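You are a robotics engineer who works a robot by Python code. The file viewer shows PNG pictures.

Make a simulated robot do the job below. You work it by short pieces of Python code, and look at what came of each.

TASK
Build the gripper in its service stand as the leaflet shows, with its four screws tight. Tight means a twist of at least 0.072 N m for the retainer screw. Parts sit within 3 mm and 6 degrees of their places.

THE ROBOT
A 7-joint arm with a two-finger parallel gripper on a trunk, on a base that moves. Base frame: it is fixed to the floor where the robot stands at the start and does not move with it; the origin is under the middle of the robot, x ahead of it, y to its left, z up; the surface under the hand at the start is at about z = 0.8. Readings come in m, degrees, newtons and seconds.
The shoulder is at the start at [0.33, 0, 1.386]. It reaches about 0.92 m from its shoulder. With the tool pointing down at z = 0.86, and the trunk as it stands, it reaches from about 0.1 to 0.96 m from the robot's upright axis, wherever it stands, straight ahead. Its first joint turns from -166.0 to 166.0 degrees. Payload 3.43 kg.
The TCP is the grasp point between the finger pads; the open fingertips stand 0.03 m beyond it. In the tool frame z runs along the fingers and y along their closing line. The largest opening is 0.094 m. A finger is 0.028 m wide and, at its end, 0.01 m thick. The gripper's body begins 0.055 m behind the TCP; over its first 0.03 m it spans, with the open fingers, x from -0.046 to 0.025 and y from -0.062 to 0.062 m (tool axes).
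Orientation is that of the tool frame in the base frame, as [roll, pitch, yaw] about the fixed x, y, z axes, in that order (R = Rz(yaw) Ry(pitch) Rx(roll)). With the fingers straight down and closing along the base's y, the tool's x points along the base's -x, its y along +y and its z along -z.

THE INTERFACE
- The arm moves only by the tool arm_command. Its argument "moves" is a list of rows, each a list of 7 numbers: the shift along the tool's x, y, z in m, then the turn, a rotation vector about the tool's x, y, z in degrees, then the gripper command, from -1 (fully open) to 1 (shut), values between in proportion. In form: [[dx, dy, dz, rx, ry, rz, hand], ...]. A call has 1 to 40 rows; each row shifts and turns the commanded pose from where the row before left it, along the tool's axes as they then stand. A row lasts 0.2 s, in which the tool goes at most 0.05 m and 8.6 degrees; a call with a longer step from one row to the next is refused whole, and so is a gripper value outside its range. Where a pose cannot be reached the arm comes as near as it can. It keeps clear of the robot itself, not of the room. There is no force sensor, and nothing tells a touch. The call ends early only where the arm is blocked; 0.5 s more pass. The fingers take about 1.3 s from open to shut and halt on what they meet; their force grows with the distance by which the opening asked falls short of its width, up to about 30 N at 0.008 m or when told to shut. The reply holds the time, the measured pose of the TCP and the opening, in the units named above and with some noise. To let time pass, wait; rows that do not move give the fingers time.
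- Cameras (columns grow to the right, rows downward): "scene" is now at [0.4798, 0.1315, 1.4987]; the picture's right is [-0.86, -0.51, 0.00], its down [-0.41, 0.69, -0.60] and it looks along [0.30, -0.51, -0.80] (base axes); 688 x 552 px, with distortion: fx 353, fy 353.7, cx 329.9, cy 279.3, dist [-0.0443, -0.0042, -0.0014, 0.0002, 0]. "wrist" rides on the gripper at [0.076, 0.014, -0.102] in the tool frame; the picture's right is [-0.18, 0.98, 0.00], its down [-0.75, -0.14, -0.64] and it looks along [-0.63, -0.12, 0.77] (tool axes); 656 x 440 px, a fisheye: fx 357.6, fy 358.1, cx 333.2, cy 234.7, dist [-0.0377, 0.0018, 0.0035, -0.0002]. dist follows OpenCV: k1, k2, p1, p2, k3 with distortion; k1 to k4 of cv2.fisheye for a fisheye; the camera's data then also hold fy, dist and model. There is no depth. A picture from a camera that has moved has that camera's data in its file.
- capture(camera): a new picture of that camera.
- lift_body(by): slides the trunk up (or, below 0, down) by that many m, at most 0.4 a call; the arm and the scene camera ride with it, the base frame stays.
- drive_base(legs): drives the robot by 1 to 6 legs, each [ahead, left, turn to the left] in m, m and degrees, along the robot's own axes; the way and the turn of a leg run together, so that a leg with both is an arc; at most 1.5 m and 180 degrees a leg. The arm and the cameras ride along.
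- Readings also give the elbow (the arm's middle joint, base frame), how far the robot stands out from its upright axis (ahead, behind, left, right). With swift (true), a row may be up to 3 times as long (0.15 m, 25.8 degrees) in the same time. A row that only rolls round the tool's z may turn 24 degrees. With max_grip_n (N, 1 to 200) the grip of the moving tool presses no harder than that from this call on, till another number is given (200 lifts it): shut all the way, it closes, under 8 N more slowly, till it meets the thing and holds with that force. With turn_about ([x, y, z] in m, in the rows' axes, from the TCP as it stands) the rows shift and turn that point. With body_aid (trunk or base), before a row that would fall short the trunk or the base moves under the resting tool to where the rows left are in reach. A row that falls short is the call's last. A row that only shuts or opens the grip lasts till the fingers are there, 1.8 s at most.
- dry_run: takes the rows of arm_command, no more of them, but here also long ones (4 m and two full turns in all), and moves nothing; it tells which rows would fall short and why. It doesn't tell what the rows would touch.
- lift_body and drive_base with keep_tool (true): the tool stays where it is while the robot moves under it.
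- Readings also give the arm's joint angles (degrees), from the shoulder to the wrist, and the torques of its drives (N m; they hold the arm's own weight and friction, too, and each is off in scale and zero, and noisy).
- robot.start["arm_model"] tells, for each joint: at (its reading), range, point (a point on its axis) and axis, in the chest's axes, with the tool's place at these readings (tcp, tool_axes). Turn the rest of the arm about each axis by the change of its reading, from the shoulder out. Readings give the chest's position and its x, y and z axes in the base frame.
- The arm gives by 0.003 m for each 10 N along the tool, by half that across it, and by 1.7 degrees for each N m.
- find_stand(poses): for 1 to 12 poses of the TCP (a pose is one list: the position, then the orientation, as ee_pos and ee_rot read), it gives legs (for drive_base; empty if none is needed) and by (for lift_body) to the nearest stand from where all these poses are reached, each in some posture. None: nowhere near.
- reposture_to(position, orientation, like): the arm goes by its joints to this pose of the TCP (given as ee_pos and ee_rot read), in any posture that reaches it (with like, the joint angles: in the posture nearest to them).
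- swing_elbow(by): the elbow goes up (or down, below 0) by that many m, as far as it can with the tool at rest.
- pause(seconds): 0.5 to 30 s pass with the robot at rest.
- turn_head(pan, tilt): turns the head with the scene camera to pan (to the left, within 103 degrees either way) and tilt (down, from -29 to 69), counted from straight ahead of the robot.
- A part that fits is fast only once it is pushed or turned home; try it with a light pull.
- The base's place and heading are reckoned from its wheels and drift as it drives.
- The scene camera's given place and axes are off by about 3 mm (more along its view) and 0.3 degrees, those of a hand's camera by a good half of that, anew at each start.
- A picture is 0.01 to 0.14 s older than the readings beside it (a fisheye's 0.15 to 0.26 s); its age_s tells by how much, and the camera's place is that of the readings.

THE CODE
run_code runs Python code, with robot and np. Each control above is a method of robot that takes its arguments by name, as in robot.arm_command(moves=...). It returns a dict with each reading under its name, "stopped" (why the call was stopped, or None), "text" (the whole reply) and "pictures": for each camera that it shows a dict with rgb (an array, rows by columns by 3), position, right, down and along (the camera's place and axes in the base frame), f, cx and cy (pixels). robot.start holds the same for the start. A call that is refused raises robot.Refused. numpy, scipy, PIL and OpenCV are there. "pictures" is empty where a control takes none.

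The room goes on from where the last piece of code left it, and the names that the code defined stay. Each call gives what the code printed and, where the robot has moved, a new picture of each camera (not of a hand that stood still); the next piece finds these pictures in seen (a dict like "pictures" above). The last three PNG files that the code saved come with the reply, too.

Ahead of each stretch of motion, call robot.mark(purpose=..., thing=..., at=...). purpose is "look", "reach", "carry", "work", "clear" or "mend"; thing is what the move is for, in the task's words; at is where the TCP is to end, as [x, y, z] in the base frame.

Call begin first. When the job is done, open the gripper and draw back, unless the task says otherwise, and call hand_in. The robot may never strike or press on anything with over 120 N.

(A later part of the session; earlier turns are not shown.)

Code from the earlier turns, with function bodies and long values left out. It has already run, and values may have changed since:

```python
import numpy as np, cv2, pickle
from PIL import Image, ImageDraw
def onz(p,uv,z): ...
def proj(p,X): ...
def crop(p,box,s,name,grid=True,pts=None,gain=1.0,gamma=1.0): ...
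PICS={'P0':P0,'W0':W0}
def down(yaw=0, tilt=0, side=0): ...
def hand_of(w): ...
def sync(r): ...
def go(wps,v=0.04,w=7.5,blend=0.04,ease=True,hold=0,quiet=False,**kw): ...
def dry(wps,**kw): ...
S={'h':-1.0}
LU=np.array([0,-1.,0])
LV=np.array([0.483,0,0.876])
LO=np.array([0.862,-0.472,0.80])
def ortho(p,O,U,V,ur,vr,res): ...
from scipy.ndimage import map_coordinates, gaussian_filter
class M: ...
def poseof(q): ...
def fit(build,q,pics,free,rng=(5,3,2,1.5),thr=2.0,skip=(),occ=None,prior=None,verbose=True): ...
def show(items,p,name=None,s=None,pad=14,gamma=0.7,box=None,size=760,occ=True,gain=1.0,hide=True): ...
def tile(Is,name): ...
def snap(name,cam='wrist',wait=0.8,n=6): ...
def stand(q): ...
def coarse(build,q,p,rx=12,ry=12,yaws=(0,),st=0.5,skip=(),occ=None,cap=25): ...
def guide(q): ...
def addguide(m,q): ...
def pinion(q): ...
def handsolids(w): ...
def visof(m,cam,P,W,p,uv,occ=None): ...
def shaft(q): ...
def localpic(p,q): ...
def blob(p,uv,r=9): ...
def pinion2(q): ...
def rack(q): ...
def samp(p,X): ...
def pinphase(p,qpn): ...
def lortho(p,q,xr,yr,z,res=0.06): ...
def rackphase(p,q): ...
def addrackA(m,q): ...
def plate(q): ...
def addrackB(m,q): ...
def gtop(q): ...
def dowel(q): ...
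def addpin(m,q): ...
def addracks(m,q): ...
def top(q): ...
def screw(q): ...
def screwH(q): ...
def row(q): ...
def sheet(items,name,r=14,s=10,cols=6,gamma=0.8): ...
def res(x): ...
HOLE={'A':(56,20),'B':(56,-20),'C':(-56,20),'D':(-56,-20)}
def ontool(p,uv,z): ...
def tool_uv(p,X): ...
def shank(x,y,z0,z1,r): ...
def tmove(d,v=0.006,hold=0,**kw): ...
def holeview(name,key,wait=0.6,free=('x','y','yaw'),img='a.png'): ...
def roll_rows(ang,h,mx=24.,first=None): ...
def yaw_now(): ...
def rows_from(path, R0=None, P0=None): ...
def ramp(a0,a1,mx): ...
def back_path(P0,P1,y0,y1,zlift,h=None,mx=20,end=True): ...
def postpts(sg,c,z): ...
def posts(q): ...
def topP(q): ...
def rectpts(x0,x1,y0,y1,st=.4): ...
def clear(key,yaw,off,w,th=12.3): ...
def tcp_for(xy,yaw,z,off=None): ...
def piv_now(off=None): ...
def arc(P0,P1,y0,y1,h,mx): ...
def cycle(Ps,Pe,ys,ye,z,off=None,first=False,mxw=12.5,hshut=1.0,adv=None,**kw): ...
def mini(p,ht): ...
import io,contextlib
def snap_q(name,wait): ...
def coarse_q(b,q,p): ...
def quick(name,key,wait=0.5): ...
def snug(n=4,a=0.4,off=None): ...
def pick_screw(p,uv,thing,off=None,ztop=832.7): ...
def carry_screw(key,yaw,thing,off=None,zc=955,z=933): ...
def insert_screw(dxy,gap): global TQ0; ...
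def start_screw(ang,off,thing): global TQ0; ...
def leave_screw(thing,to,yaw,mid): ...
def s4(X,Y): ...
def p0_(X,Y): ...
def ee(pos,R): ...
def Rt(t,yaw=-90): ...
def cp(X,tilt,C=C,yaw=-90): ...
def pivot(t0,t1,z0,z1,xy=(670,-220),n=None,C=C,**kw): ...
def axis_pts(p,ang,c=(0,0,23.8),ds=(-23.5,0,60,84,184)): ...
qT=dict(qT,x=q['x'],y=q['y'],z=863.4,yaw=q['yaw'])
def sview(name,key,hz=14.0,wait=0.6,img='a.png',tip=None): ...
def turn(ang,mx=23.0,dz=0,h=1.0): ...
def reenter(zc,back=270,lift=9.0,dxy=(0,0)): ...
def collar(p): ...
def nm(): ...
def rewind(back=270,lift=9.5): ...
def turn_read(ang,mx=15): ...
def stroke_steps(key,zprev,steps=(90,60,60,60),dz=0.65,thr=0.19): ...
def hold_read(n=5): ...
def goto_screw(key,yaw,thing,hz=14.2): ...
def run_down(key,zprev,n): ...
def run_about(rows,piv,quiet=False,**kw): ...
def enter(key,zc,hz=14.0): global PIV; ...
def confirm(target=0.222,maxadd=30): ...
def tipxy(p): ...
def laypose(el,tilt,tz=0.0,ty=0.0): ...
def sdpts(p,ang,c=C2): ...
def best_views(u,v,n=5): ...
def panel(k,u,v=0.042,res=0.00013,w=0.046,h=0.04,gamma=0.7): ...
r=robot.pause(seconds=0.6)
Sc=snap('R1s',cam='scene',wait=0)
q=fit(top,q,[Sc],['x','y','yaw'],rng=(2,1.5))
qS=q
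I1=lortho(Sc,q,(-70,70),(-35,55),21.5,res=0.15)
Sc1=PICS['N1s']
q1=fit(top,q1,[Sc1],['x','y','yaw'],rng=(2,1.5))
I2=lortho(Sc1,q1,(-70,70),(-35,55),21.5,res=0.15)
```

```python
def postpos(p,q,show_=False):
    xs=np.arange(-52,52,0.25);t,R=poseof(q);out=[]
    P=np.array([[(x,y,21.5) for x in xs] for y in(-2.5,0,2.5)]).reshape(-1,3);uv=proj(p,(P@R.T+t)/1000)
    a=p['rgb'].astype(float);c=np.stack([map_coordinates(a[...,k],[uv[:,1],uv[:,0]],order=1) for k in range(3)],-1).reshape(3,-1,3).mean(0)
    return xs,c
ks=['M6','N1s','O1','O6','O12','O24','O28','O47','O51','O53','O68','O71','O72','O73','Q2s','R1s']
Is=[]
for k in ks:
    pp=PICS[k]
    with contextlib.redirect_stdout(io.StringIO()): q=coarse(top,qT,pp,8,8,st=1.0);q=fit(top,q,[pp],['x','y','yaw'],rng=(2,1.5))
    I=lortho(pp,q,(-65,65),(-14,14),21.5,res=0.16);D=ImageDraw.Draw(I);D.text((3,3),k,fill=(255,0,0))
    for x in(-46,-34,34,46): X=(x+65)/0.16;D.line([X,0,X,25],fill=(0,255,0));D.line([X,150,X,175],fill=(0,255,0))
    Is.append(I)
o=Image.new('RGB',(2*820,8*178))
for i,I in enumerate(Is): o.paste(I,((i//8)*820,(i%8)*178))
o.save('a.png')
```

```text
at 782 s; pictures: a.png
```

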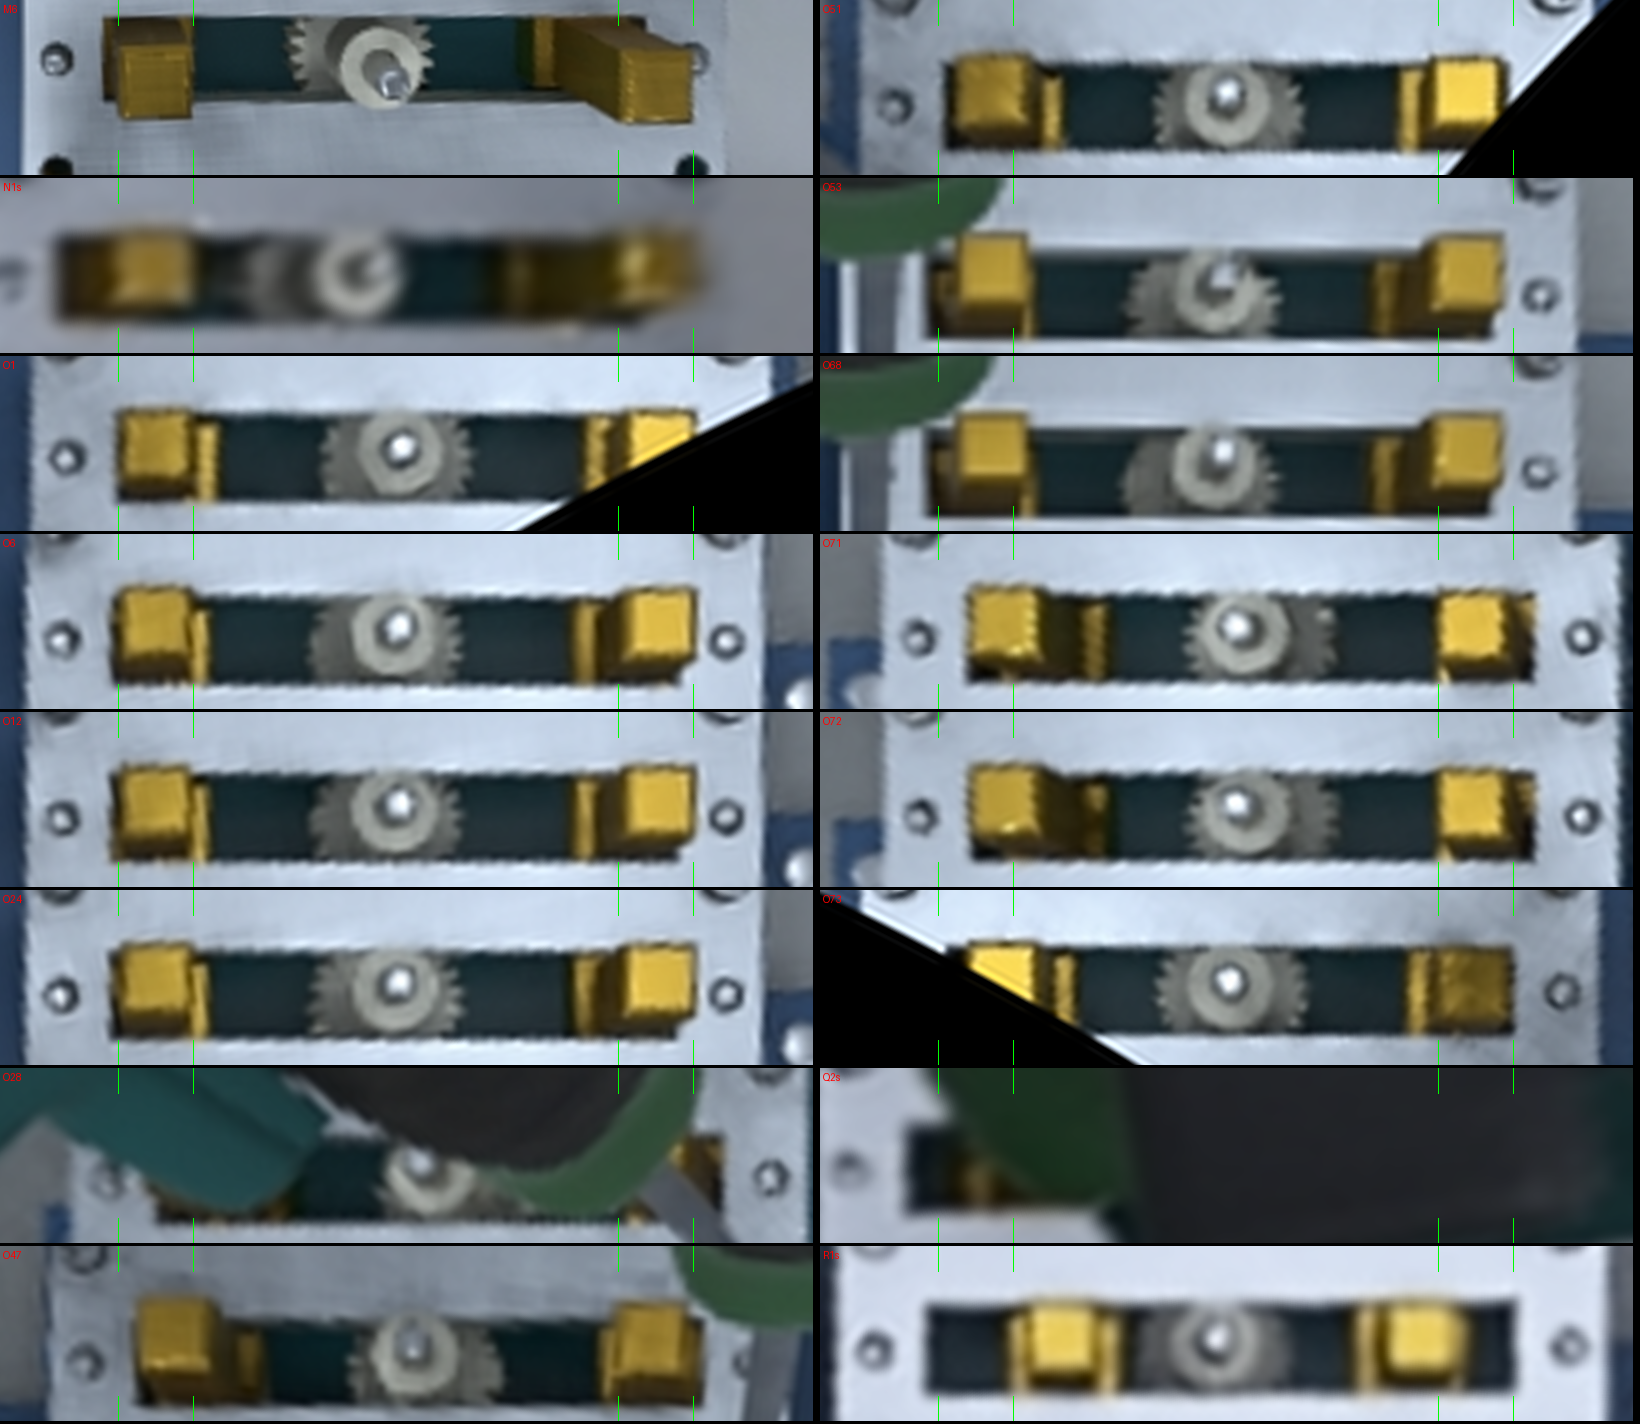

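```python
qT=dict(qT,x=qS['x'],y=qS['y'],yaw=-89.7,pa=25.4,pb=32.2)
robot.mark(purpose='mend',thing='racks',at=[0.739,-0.694,0.906])
wp=[((0.70,-0.50,0.955),down(-45,-8),hand_of(0.02)),((0.755,-0.66,0.955),down(-5),hand_of(0.012)),((0.757,-0.694,0.935),down(0.3),hand_of(0.011))]
dry(wp,v=0.035,w=8)
r=go(wp,v=0.03,w=7)
p=snap('R2');print(S['last']['elbow'])
q=coarse(top,qT,p,8,8,yaws=(-.7,0,.7));q=fit(top,q,[p],['x','y','z','yaw'],rng=(3,2,1.5));q2=q
qP=fit(posts,dict(q,ya=0,yb=0,ps=6,ph=21.85,ch=.6),[p],['pa','pb','ya','yb'],rng=(4,3,2,1.5))
show((posts,qP),p,'a.png',size=1400,pad=60)
```

```text
14 every row is in reach
t 786.3 pos [0.759, -0.6922, 0.9338] rot [179.8, -0.3, -179.5] w 0.0116 err mm [ 2.   1.8 -1.2] deg [0.2 0.3 0.2] stop None
   q [-94.8, 53.4, 110.9, 118.8, -48.6, -92.4, -30.0] tq [-0.2, 10.25, -7.53, 6.59, -1.01, -0.05, 0.13]
R2 tool [ 759.  -693.1  934. ] [ 179.81   -0.33 -179.46] w 0.0116 | -cmd [ 2.   0.9 -1. ] [0.19 0.33 0.24] cam-ee [ 0.  -1.9  0.2] fk-tool [-0.5  1.2  0.7]
[0.489, -0.4998, 1.1518]
coarse 2.6 {'x': 740.1, 'y': -698.4, 'yaw': -89.0}
x=739.61(0.09) y=-698.38(0.08) z=864.44(0.25) yaw=-88.60(0.11) | n,mad [(204, 0.43)]
pa=26.80(0.12) pb=31.79(0.13) ya=-0.65(0.19) yb=0.60(0.13) | n,mad [(74, 0.33)]
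at 787 s; pictures: scene, wrist, a.png
```

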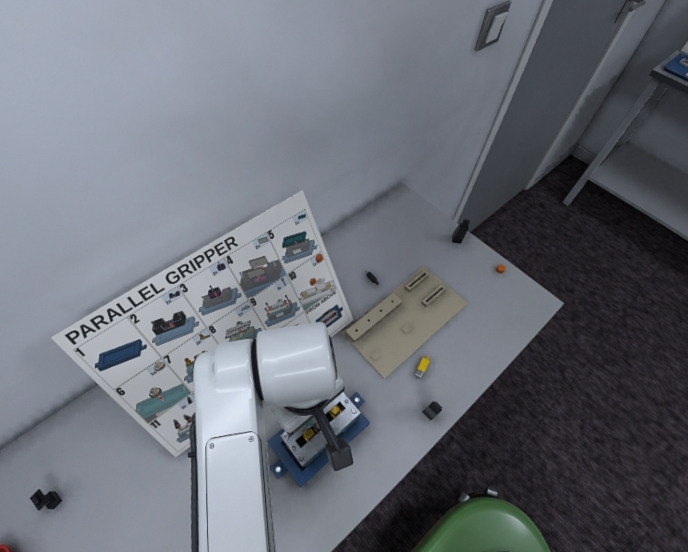

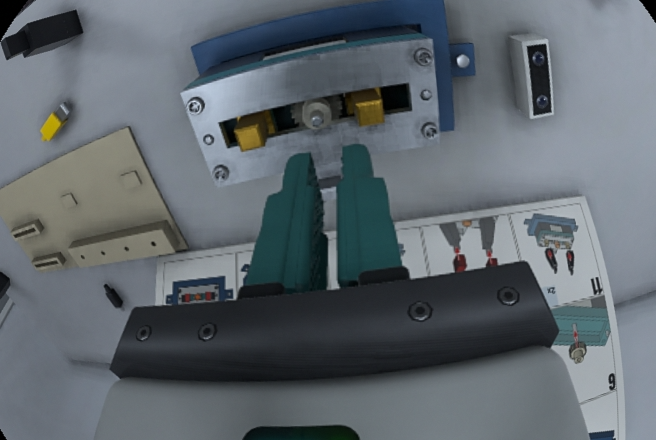

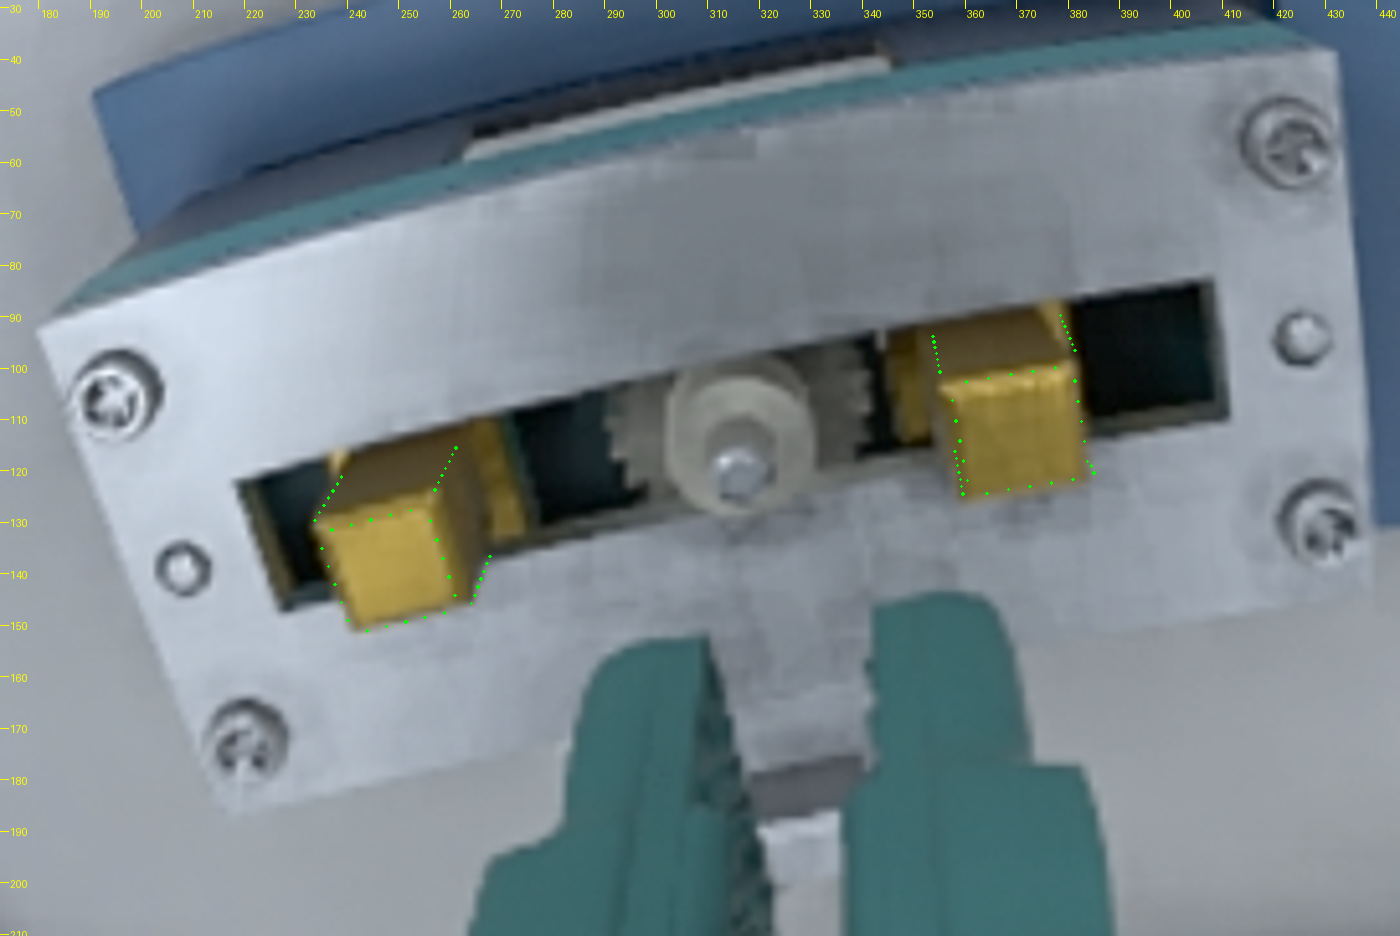

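```python
def top2(q):
    m=top(q)
    for k in HOLE: m.cyl(*HOLE[k],4.25,6,10,sil=False)
    for s in(-1,1): m.circ(s*56,0,6,2.9,12,'dw')
    return m
def look_posts(name,wait=0.6,guess=None,img='a.png'):
    p=snap_q(name,wait) if name not in PICS or wait else PICS[name]
    g=dict(qT);g.update(guess or {})
    with contextlib.redirect_stdout(io.StringIO()): q=coarse(top2,g,p,3,3,yaws=(-.6,0,.6),skip=('h',))
    q=fit(top2,q,[p],['x','y','z','yaw'],rng=(2.5,2,1.5),skip=('h',))
    qP=fit(posts,dict(q,ya=0,yb=0,ps=6,ph=21.85,ch=.6),[p],['pa','pb','ya','yb'],rng=(6,4,3,2,1.5))
    if img: show([(posts,qP),(top2,q)],p,img,size=1400,pad=10,occ=False)
    return p,q,qP
qT=dict(qT,x=739.6,y=-698.4,z=863.9,yaw=-88.9,pa=26.6,pb=32)
p,q,qP=look_posts('R2',wait=0)
print(sorted(set(e[4] for e in top(q).e)))
```

```text
x=739.64(0.09) y=-698.33(0.08) z=864.26(0.26) yaw=-88.67(0.11) | n,mad [(168, 0.33)]
pa=26.71(0.13) pb=31.93(0.14) ya=-0.68(0.17) yb=0.71(0.13) | n,mad [(74, 0.32)]
['boss', 'bossv', 'h', 'i', 'o', 'so']
at 787 s; pictures: a.png
```

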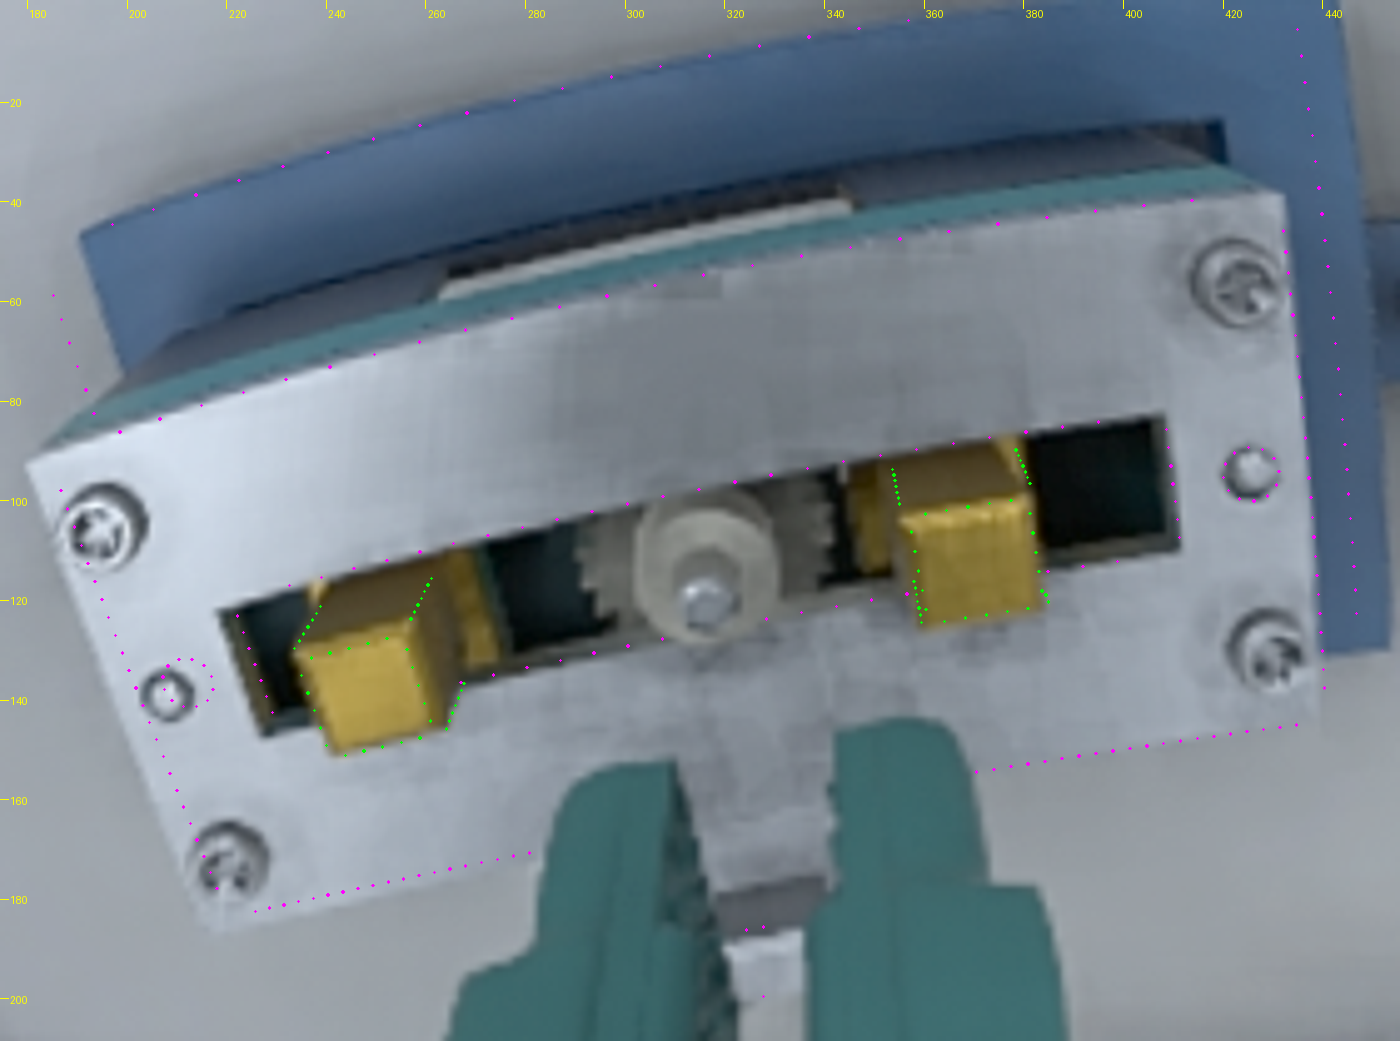

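```python
def standonly(q):
    m=top2(q);m.e=[e for e in m.e if e[4]=='so'];return m
def plateonly(q):
    m=top2(q);m.e=[e for e in m.e if e[4] not in('so','h')]
    for k in HOLE: m.circ(*HOLE[k],9.7,3.2,10,'rec')
    return m
p=PICS['R2']
qs=coarse(standonly,dict(qT,z=863.4),p,8,8,yaws=(-1,-.5,0,.5));qs=fit(standonly,qs,[p],['x','y','yaw'],rng=(3,2,1.5))
best=None
for ry in(-1,-2,-3,-4,-5):
    for dz in(1,3,5):
        g=dict(qT,z=863.4+dz,ry=ry,rx=0)
        with contextlib.redirect_stdout(io.StringIO()) as f:
            g=coarse(plateonly,g,p,4,4,yaws=(-1,0),st=1.0);g=fit(plateonly,g,[p],['x','y','z','yaw','rx','ry'],rng=(4,3,2,1.5))
        L=f.getvalue().split('\n')[1];mad=float(L.split(', ')[-1].strip(')]'))
        if best is None or mad<best[0]: best=(mad,g,L)
print(best[2]);qp=best[1]
qP=fit(posts,dict(qp,ya=0,yb=0,ps=6,ph=21.85,ch=.6),[p],['pa','pb','ya','yb'],rng=(6,4,3,2,1.5))
show([(posts,qP),(plateonly,qp),(standonly,qs)],p,'a.png',size=1400,pad=14,occ=False)
```

```text
coarse 2.89 {'x': 739.6, 'y': -703.4, 'yaw': -89.4}
x=739.16(0.13) y=-703.39(0.12) yaw=-89.16(0.21) | n,mad [(37, 0.09)]
x=738.90(0.08) y=-698.53(0.12) z=867.22(0.17) yaw=-89.39(0.16) rx=-0.38(0.35) ry=-3.43(0.42) | n,mad [(185, 0.19)]
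pa=25.83(0.13) pb=31.32(0.15) ya=-0.90(0.19) yb=-0.06(0.21) | n,mad [(73, 0.38)]
at 787 s; pictures: a.png
```

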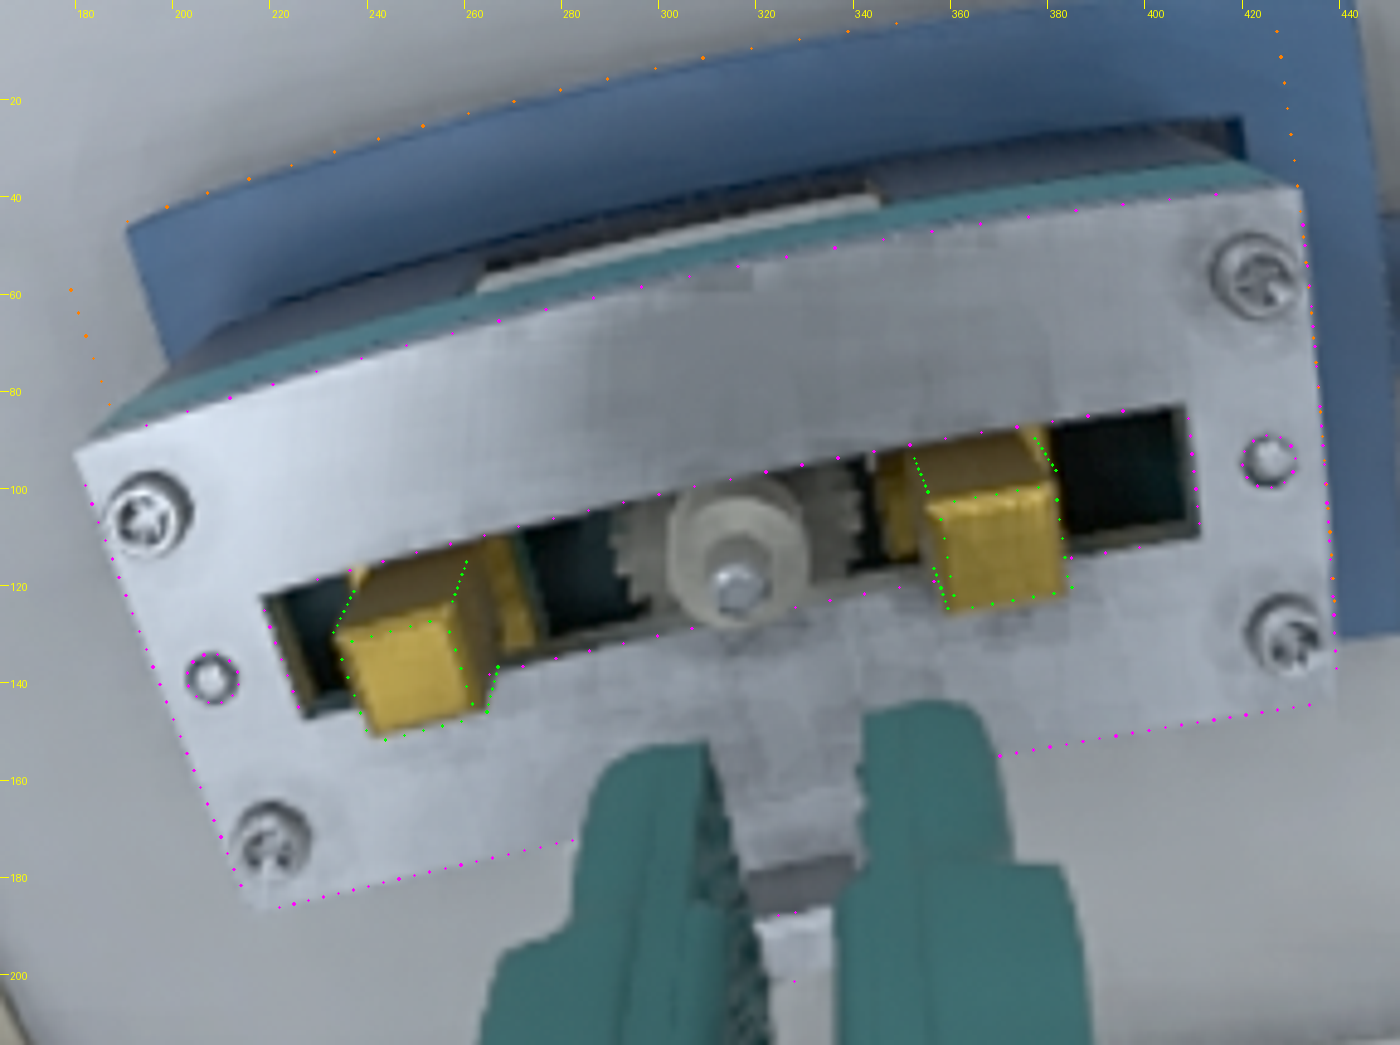

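```python
import inspect
pw=snap('M0',wait=0); ps_=snap('M0s',cam='scene',wait=0)
Image.fromarray(pw['rgb']).resize((1312,880),Image.LANCZOS).save('a.png')
Image.fromarray(ps_['rgb']).resize((1376,1104),Image.LANCZOS).save('b.png')
print(pw.keys()); print(S['last']['text'])
print(proj(ps_,np.array([[0.739,-0.698,0.84]])))
```

```text
M0 tool [ 759.  -693.1  934. ] [ 179.81   -0.33 -179.46] w 0.0116 | -cmd [ 2.   0.9 -1. ] [0.19 0.33 0.24] cam-ee [ 0.  -1.9  0.2] fk-tool [-0.5  1.2  0.7]
dict_keys(['position', 'right', 'down', 'along', 'f', 'cx', 'cy', 'fy', 'dist', 'model', 'age_s', 'rgb', 'spread', 'ee_pos', 'ee_R', 'q', 'base', 'cmd_p', 'cmd_R', 'name', 'width', 'fk', 'raw', 'dis'])
time: 787.1
ee_pos: [0.759, -0.6921, 0.9339]
ee_rot: [179.8, -0.3, -179.5]
width: 0.0116
joint angles: [-94.8, 53.4, 110.9, 118.8, -48.6, -92.4, -30.0]
joint torques: [0.16, 10.52, -7.27, 6.5, -0.98, -0.02, 0.06]
elbow: [0.489, -0.4998, 1.1518]
trunk travel left (down, up): [-0.579, 0.031]
robot x, y, heading: [0.1554, -0.7961, 0.6]
stands out: [0.684, 0.45, 0.376, 0.327]
chest position: [0.4836, -0.7902, 1.3842]
chest axes: [[0.9999, 0.0123, -0.0001], [-0.0123, 0.9999, -0.0001], [0.0001, 0.0001, 1.0]]
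head pan, tilt: [-40.0, 58.0]
[[322.91449867 424.43844427]]
at 787 s; pictures: a.png, b.png
```

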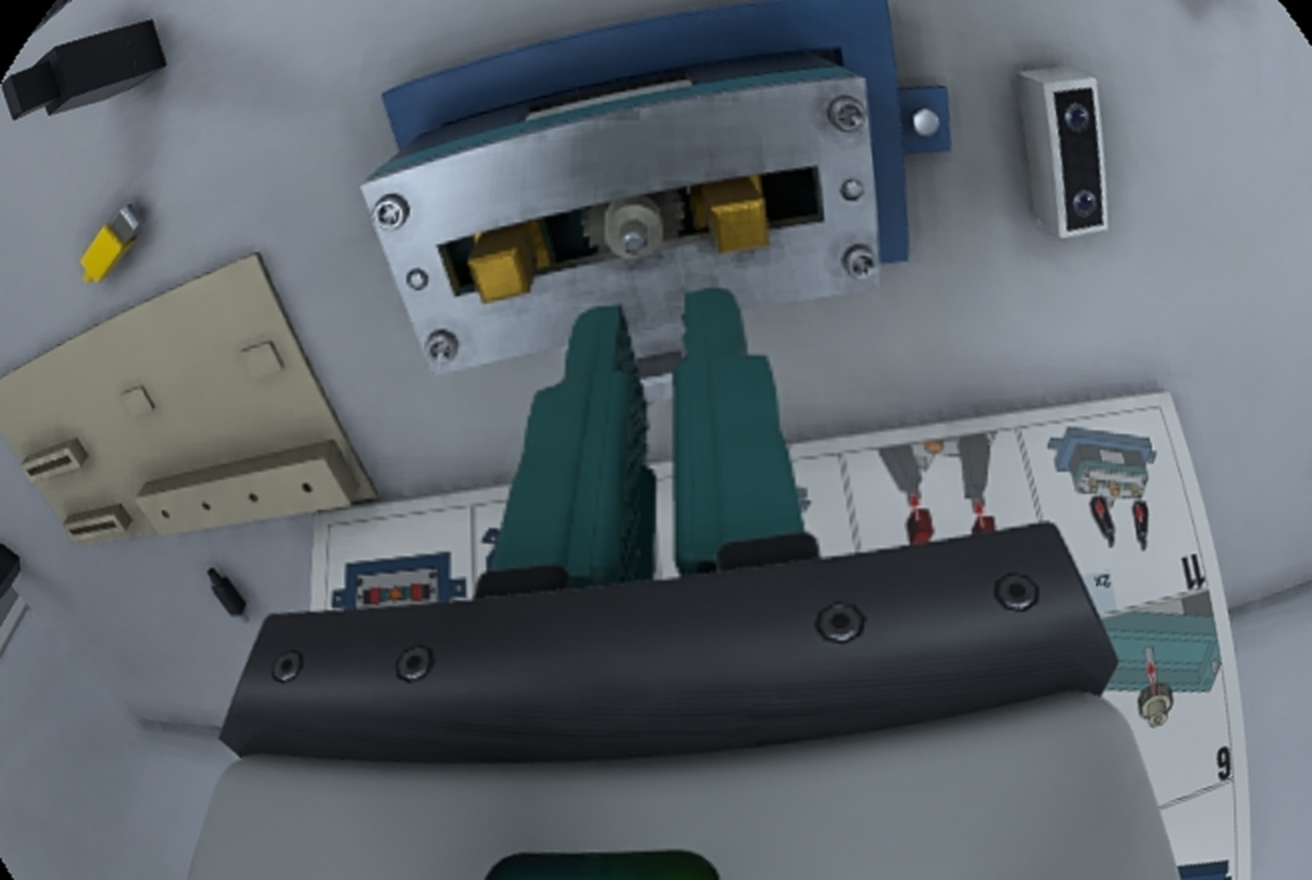

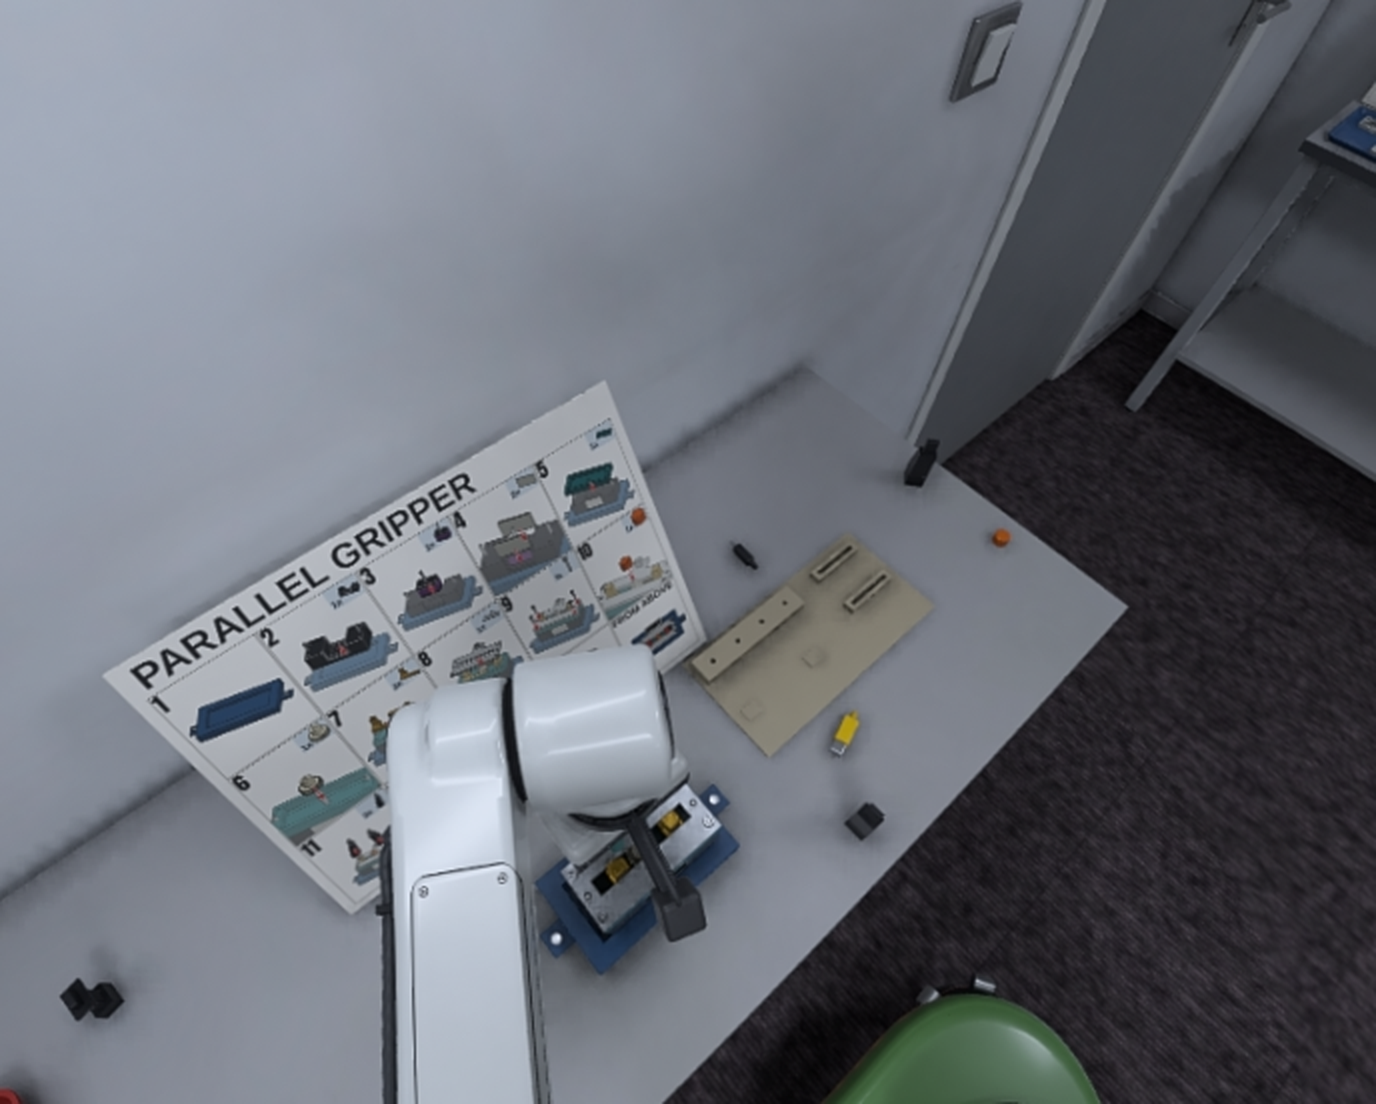

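```python
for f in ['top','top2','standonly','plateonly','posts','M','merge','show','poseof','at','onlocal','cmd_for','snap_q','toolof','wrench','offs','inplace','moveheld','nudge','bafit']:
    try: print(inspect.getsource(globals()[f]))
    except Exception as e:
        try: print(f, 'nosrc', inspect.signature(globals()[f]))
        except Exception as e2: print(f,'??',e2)
print(list(PICS.keys()))
crop(pw,(160,0,490,200),5,'a.png',gamma=0.7)
crop(ps_,(255,380,385,500),9,'b.png',gamma=0.7)
```

```text
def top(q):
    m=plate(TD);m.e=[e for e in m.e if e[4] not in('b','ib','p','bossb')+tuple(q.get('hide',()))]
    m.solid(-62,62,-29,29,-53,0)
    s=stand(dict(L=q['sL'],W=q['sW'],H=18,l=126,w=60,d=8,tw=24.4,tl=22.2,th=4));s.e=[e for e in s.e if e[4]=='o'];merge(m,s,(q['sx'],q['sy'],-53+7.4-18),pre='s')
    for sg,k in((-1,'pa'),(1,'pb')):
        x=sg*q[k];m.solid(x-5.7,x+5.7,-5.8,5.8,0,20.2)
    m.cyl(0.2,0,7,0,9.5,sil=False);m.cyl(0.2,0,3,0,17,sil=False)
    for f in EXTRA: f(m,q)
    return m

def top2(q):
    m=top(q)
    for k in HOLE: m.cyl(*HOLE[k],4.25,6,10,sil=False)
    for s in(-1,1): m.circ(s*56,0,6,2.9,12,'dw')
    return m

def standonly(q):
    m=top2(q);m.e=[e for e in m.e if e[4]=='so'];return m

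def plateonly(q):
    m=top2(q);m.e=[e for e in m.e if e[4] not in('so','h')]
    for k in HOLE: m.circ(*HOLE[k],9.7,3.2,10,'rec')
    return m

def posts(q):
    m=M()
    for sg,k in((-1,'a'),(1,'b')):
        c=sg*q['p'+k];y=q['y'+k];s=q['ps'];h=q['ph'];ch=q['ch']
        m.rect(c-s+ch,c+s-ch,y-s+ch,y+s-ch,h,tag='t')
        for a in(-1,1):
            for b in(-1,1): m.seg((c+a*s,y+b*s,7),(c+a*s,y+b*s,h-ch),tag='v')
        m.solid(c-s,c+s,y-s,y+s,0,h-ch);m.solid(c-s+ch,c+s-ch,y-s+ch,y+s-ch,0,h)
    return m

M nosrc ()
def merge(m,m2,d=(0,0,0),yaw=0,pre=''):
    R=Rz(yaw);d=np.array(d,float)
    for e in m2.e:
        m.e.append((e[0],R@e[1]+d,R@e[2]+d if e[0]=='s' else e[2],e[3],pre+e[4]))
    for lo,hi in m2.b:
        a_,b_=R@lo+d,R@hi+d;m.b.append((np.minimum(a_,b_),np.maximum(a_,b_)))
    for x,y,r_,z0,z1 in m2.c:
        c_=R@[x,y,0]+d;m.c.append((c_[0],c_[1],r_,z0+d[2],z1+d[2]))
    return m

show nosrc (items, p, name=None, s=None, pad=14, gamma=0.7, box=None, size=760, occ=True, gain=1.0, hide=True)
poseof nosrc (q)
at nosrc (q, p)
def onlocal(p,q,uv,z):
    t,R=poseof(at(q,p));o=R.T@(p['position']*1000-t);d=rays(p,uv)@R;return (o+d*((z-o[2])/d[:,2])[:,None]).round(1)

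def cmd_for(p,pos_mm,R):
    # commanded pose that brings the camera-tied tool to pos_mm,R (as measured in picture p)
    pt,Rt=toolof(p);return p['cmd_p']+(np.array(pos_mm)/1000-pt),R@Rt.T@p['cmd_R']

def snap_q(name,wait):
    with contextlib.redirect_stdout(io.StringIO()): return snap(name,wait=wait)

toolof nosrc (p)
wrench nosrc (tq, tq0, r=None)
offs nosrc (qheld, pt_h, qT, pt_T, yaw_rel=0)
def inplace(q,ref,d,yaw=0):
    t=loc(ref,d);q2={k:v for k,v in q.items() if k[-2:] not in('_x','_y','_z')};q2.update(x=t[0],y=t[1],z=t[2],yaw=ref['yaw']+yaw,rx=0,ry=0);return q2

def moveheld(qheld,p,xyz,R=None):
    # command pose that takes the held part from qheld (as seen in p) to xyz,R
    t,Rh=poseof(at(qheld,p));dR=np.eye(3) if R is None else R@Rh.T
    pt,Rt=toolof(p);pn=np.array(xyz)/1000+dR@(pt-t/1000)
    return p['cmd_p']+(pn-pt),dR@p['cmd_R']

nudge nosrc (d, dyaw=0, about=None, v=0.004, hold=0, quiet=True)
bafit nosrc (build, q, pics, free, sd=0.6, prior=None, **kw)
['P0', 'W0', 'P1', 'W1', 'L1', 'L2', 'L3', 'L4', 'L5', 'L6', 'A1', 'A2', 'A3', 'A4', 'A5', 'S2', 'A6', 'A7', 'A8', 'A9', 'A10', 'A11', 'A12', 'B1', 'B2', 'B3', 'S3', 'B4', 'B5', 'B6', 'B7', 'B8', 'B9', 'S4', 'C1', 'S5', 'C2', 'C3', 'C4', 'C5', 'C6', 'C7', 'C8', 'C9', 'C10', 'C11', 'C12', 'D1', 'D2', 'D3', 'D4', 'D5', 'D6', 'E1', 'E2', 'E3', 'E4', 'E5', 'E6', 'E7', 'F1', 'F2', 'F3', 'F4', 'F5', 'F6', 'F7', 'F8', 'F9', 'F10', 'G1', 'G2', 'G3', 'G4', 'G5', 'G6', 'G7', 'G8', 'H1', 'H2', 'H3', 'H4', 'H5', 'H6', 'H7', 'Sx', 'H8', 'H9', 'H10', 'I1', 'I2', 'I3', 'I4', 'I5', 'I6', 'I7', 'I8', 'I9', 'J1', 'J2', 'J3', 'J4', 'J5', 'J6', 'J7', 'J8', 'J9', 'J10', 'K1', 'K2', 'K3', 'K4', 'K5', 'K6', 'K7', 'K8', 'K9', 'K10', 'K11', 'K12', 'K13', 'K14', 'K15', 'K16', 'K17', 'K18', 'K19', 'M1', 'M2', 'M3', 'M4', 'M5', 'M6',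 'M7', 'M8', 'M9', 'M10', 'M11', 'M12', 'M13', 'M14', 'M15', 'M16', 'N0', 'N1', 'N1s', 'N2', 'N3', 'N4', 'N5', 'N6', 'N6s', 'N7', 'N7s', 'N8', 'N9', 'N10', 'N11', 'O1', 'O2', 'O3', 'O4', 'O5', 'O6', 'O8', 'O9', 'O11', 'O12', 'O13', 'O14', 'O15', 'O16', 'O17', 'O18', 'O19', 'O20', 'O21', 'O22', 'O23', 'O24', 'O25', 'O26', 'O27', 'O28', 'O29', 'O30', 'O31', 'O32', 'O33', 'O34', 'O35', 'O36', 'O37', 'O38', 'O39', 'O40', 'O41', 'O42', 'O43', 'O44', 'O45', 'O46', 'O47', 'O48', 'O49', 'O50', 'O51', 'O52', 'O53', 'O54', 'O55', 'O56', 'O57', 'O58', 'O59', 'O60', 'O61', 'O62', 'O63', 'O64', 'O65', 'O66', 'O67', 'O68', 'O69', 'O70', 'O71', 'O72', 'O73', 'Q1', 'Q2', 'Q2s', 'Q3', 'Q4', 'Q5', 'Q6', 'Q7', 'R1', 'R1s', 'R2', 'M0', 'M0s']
at 787 s; pictures: a.png, b.png
```

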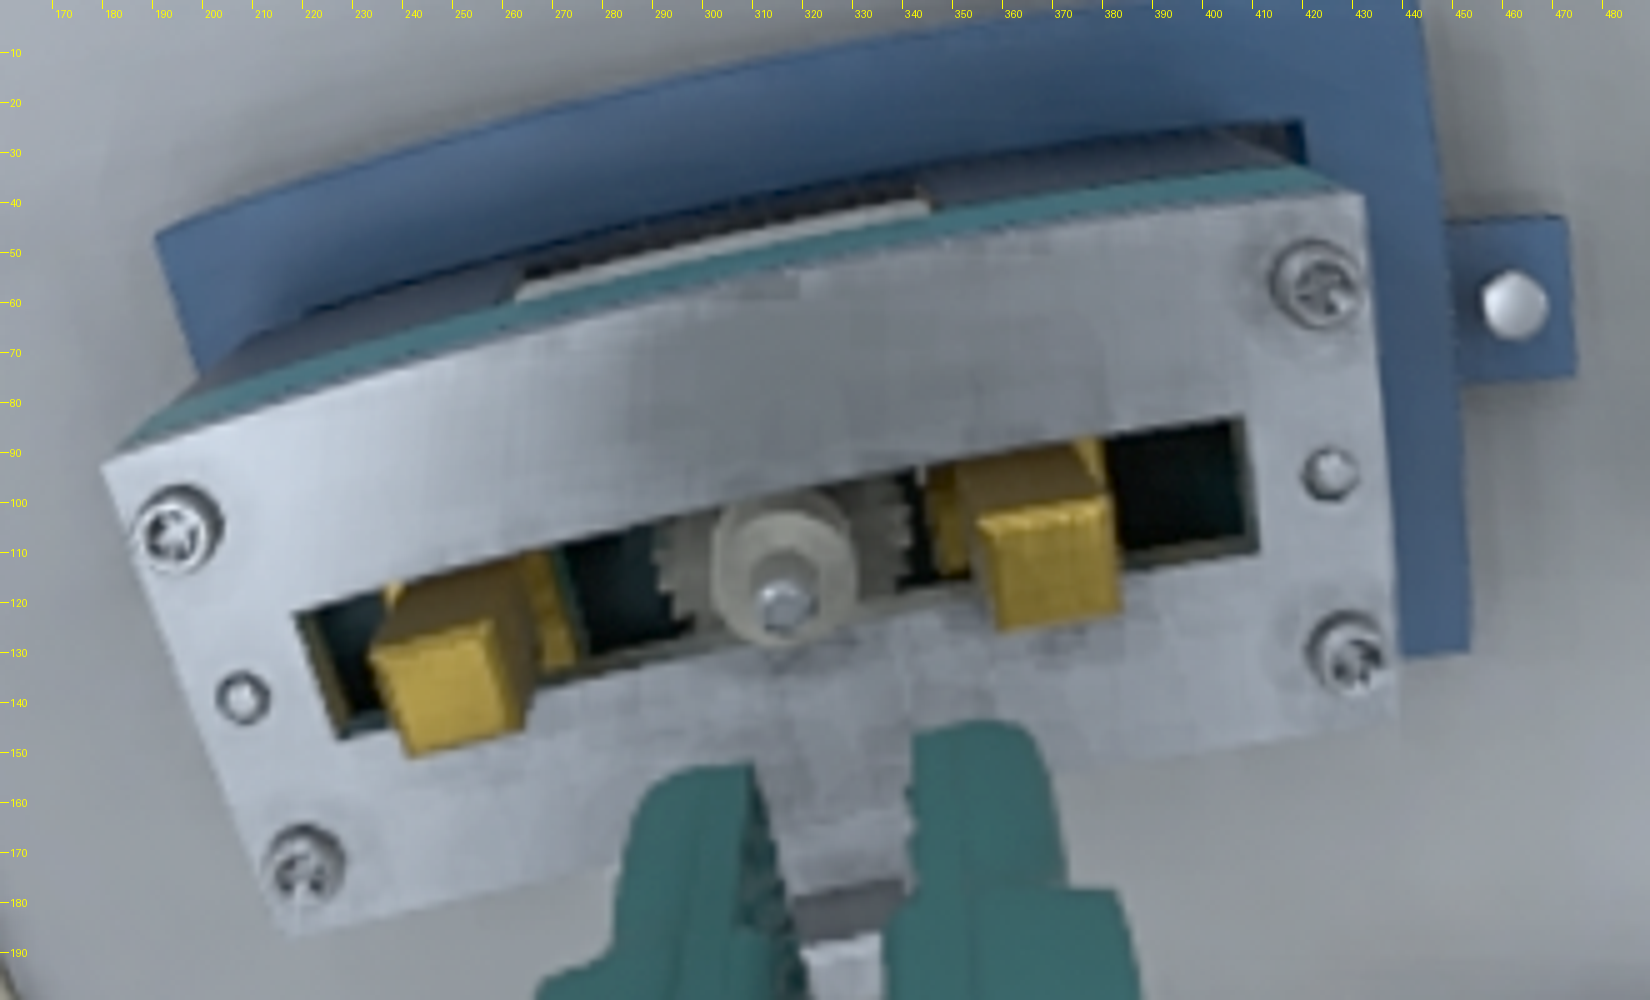

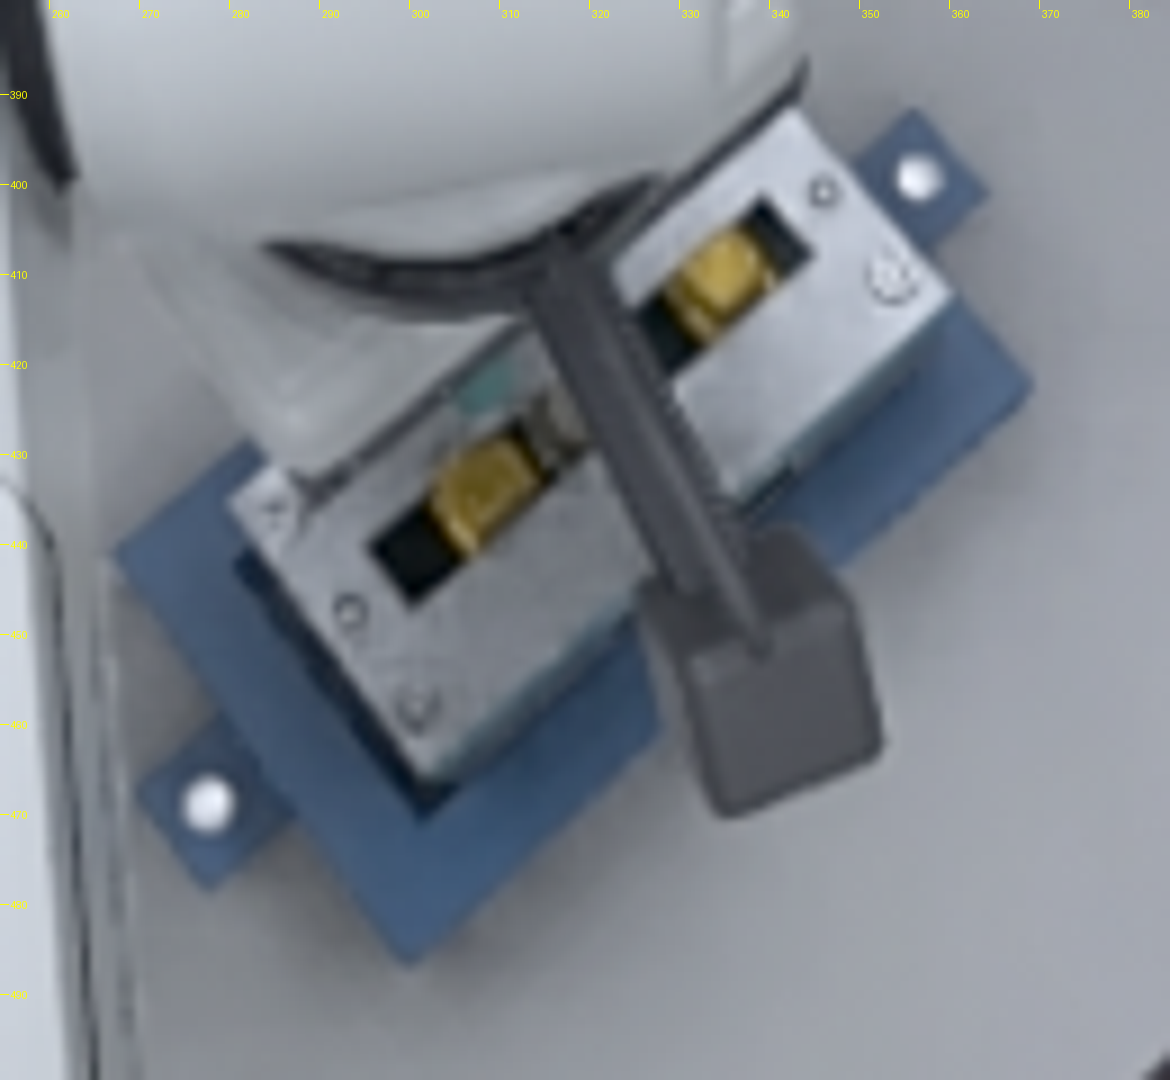

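```python
g=dict(qs);g.update(y=-694,yaw=-89.3)
def standfull(q):
    m=M()
    s=stand(dict(L=q['sL'],W=q['sW'],H=18,l=126,w=60,d=8,tw=24.4,tl=22.2,th=4))
    print(set(e[4] for e in s.e)) if q.get('dbg') else None
    return s
standfull(dict(g,dbg=1))
print(onz(pw,np.array([[191,46.5],[453.5,129.5],[420,23.5],[219,61.5],[440,131]]),0.8175))
print(onz(pw,np.array([[462.5,60.5]]),0.8085))
q1=coarse(standonly,g,pw,6,10,yaws=(-1,0,1))
q1=fit(standonly,q1,[pw],['x','y','yaw'],rng=(3,2,1.5))
qp=fit(plateonly,qp,[pw],['x','y','z','yaw','rx','ry'],rng=(3,2,1.5))
print(q1);print(qp)
show([(standonly,q1),(plateonly,qp)],pw,'a.png',size=1500,pad=10,occ=False)
```

```text
{'o', 'tab', 'i', 'f', 'b'}
[[ 0.69338356 -0.77223344  0.8175    ]
 [ 0.78367629 -0.61247832  0.8175    ]
 [ 0.70794236 -0.6299688   0.8175    ]
 [ 0.70918367 -0.7567479   0.8175    ]
 [ 0.78380943 -0.62238133  0.8175    ]]
[[ 0.73646479 -0.60111285  0.8085    ]]
coarse 2.86 {'x': 739.2, 'y': -703.5, 'yaw': -89.3}
x=739.17(0.13) y=-703.39(0.12) yaw=-89.17(0.21) | n,mad [(37, 0.08)]
x=738.90(0.08) y=-698.54(0.11) z=867.23(0.17) yaw=-89.38(0.16) rx=-0.35(0.35) ry=-3.40(0.43) | n,mad [(185, 0.2)]
{'x': 739.1656458557935, 'y': -703.3862077121787, 'z': 863.4, 'yaw': -89.17102712828435, 'sL': 158.72603203955046, 'sW': 93.98490246486293, 'sx': -0.5079282373283869, 'sy': -0.829454225831113, 'pa': 26.6, 'pb': 32}
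{'x': 738.8953258002199, 'y': -698.5434465548209, 'z': 867.2250949782525, 'yaw': -89.38287491913155, 'sL': 158.72603203955046, 'sW': 93.98490246486293, 'sx': -0.5079282373283869, 'sy': -0.829454225831113, 'pa': 26.6, 'pb': 32, 'ry': -3.399065204632207, 'rx': -0.34517475270352377}
at 787 s; pictures: a.png
```

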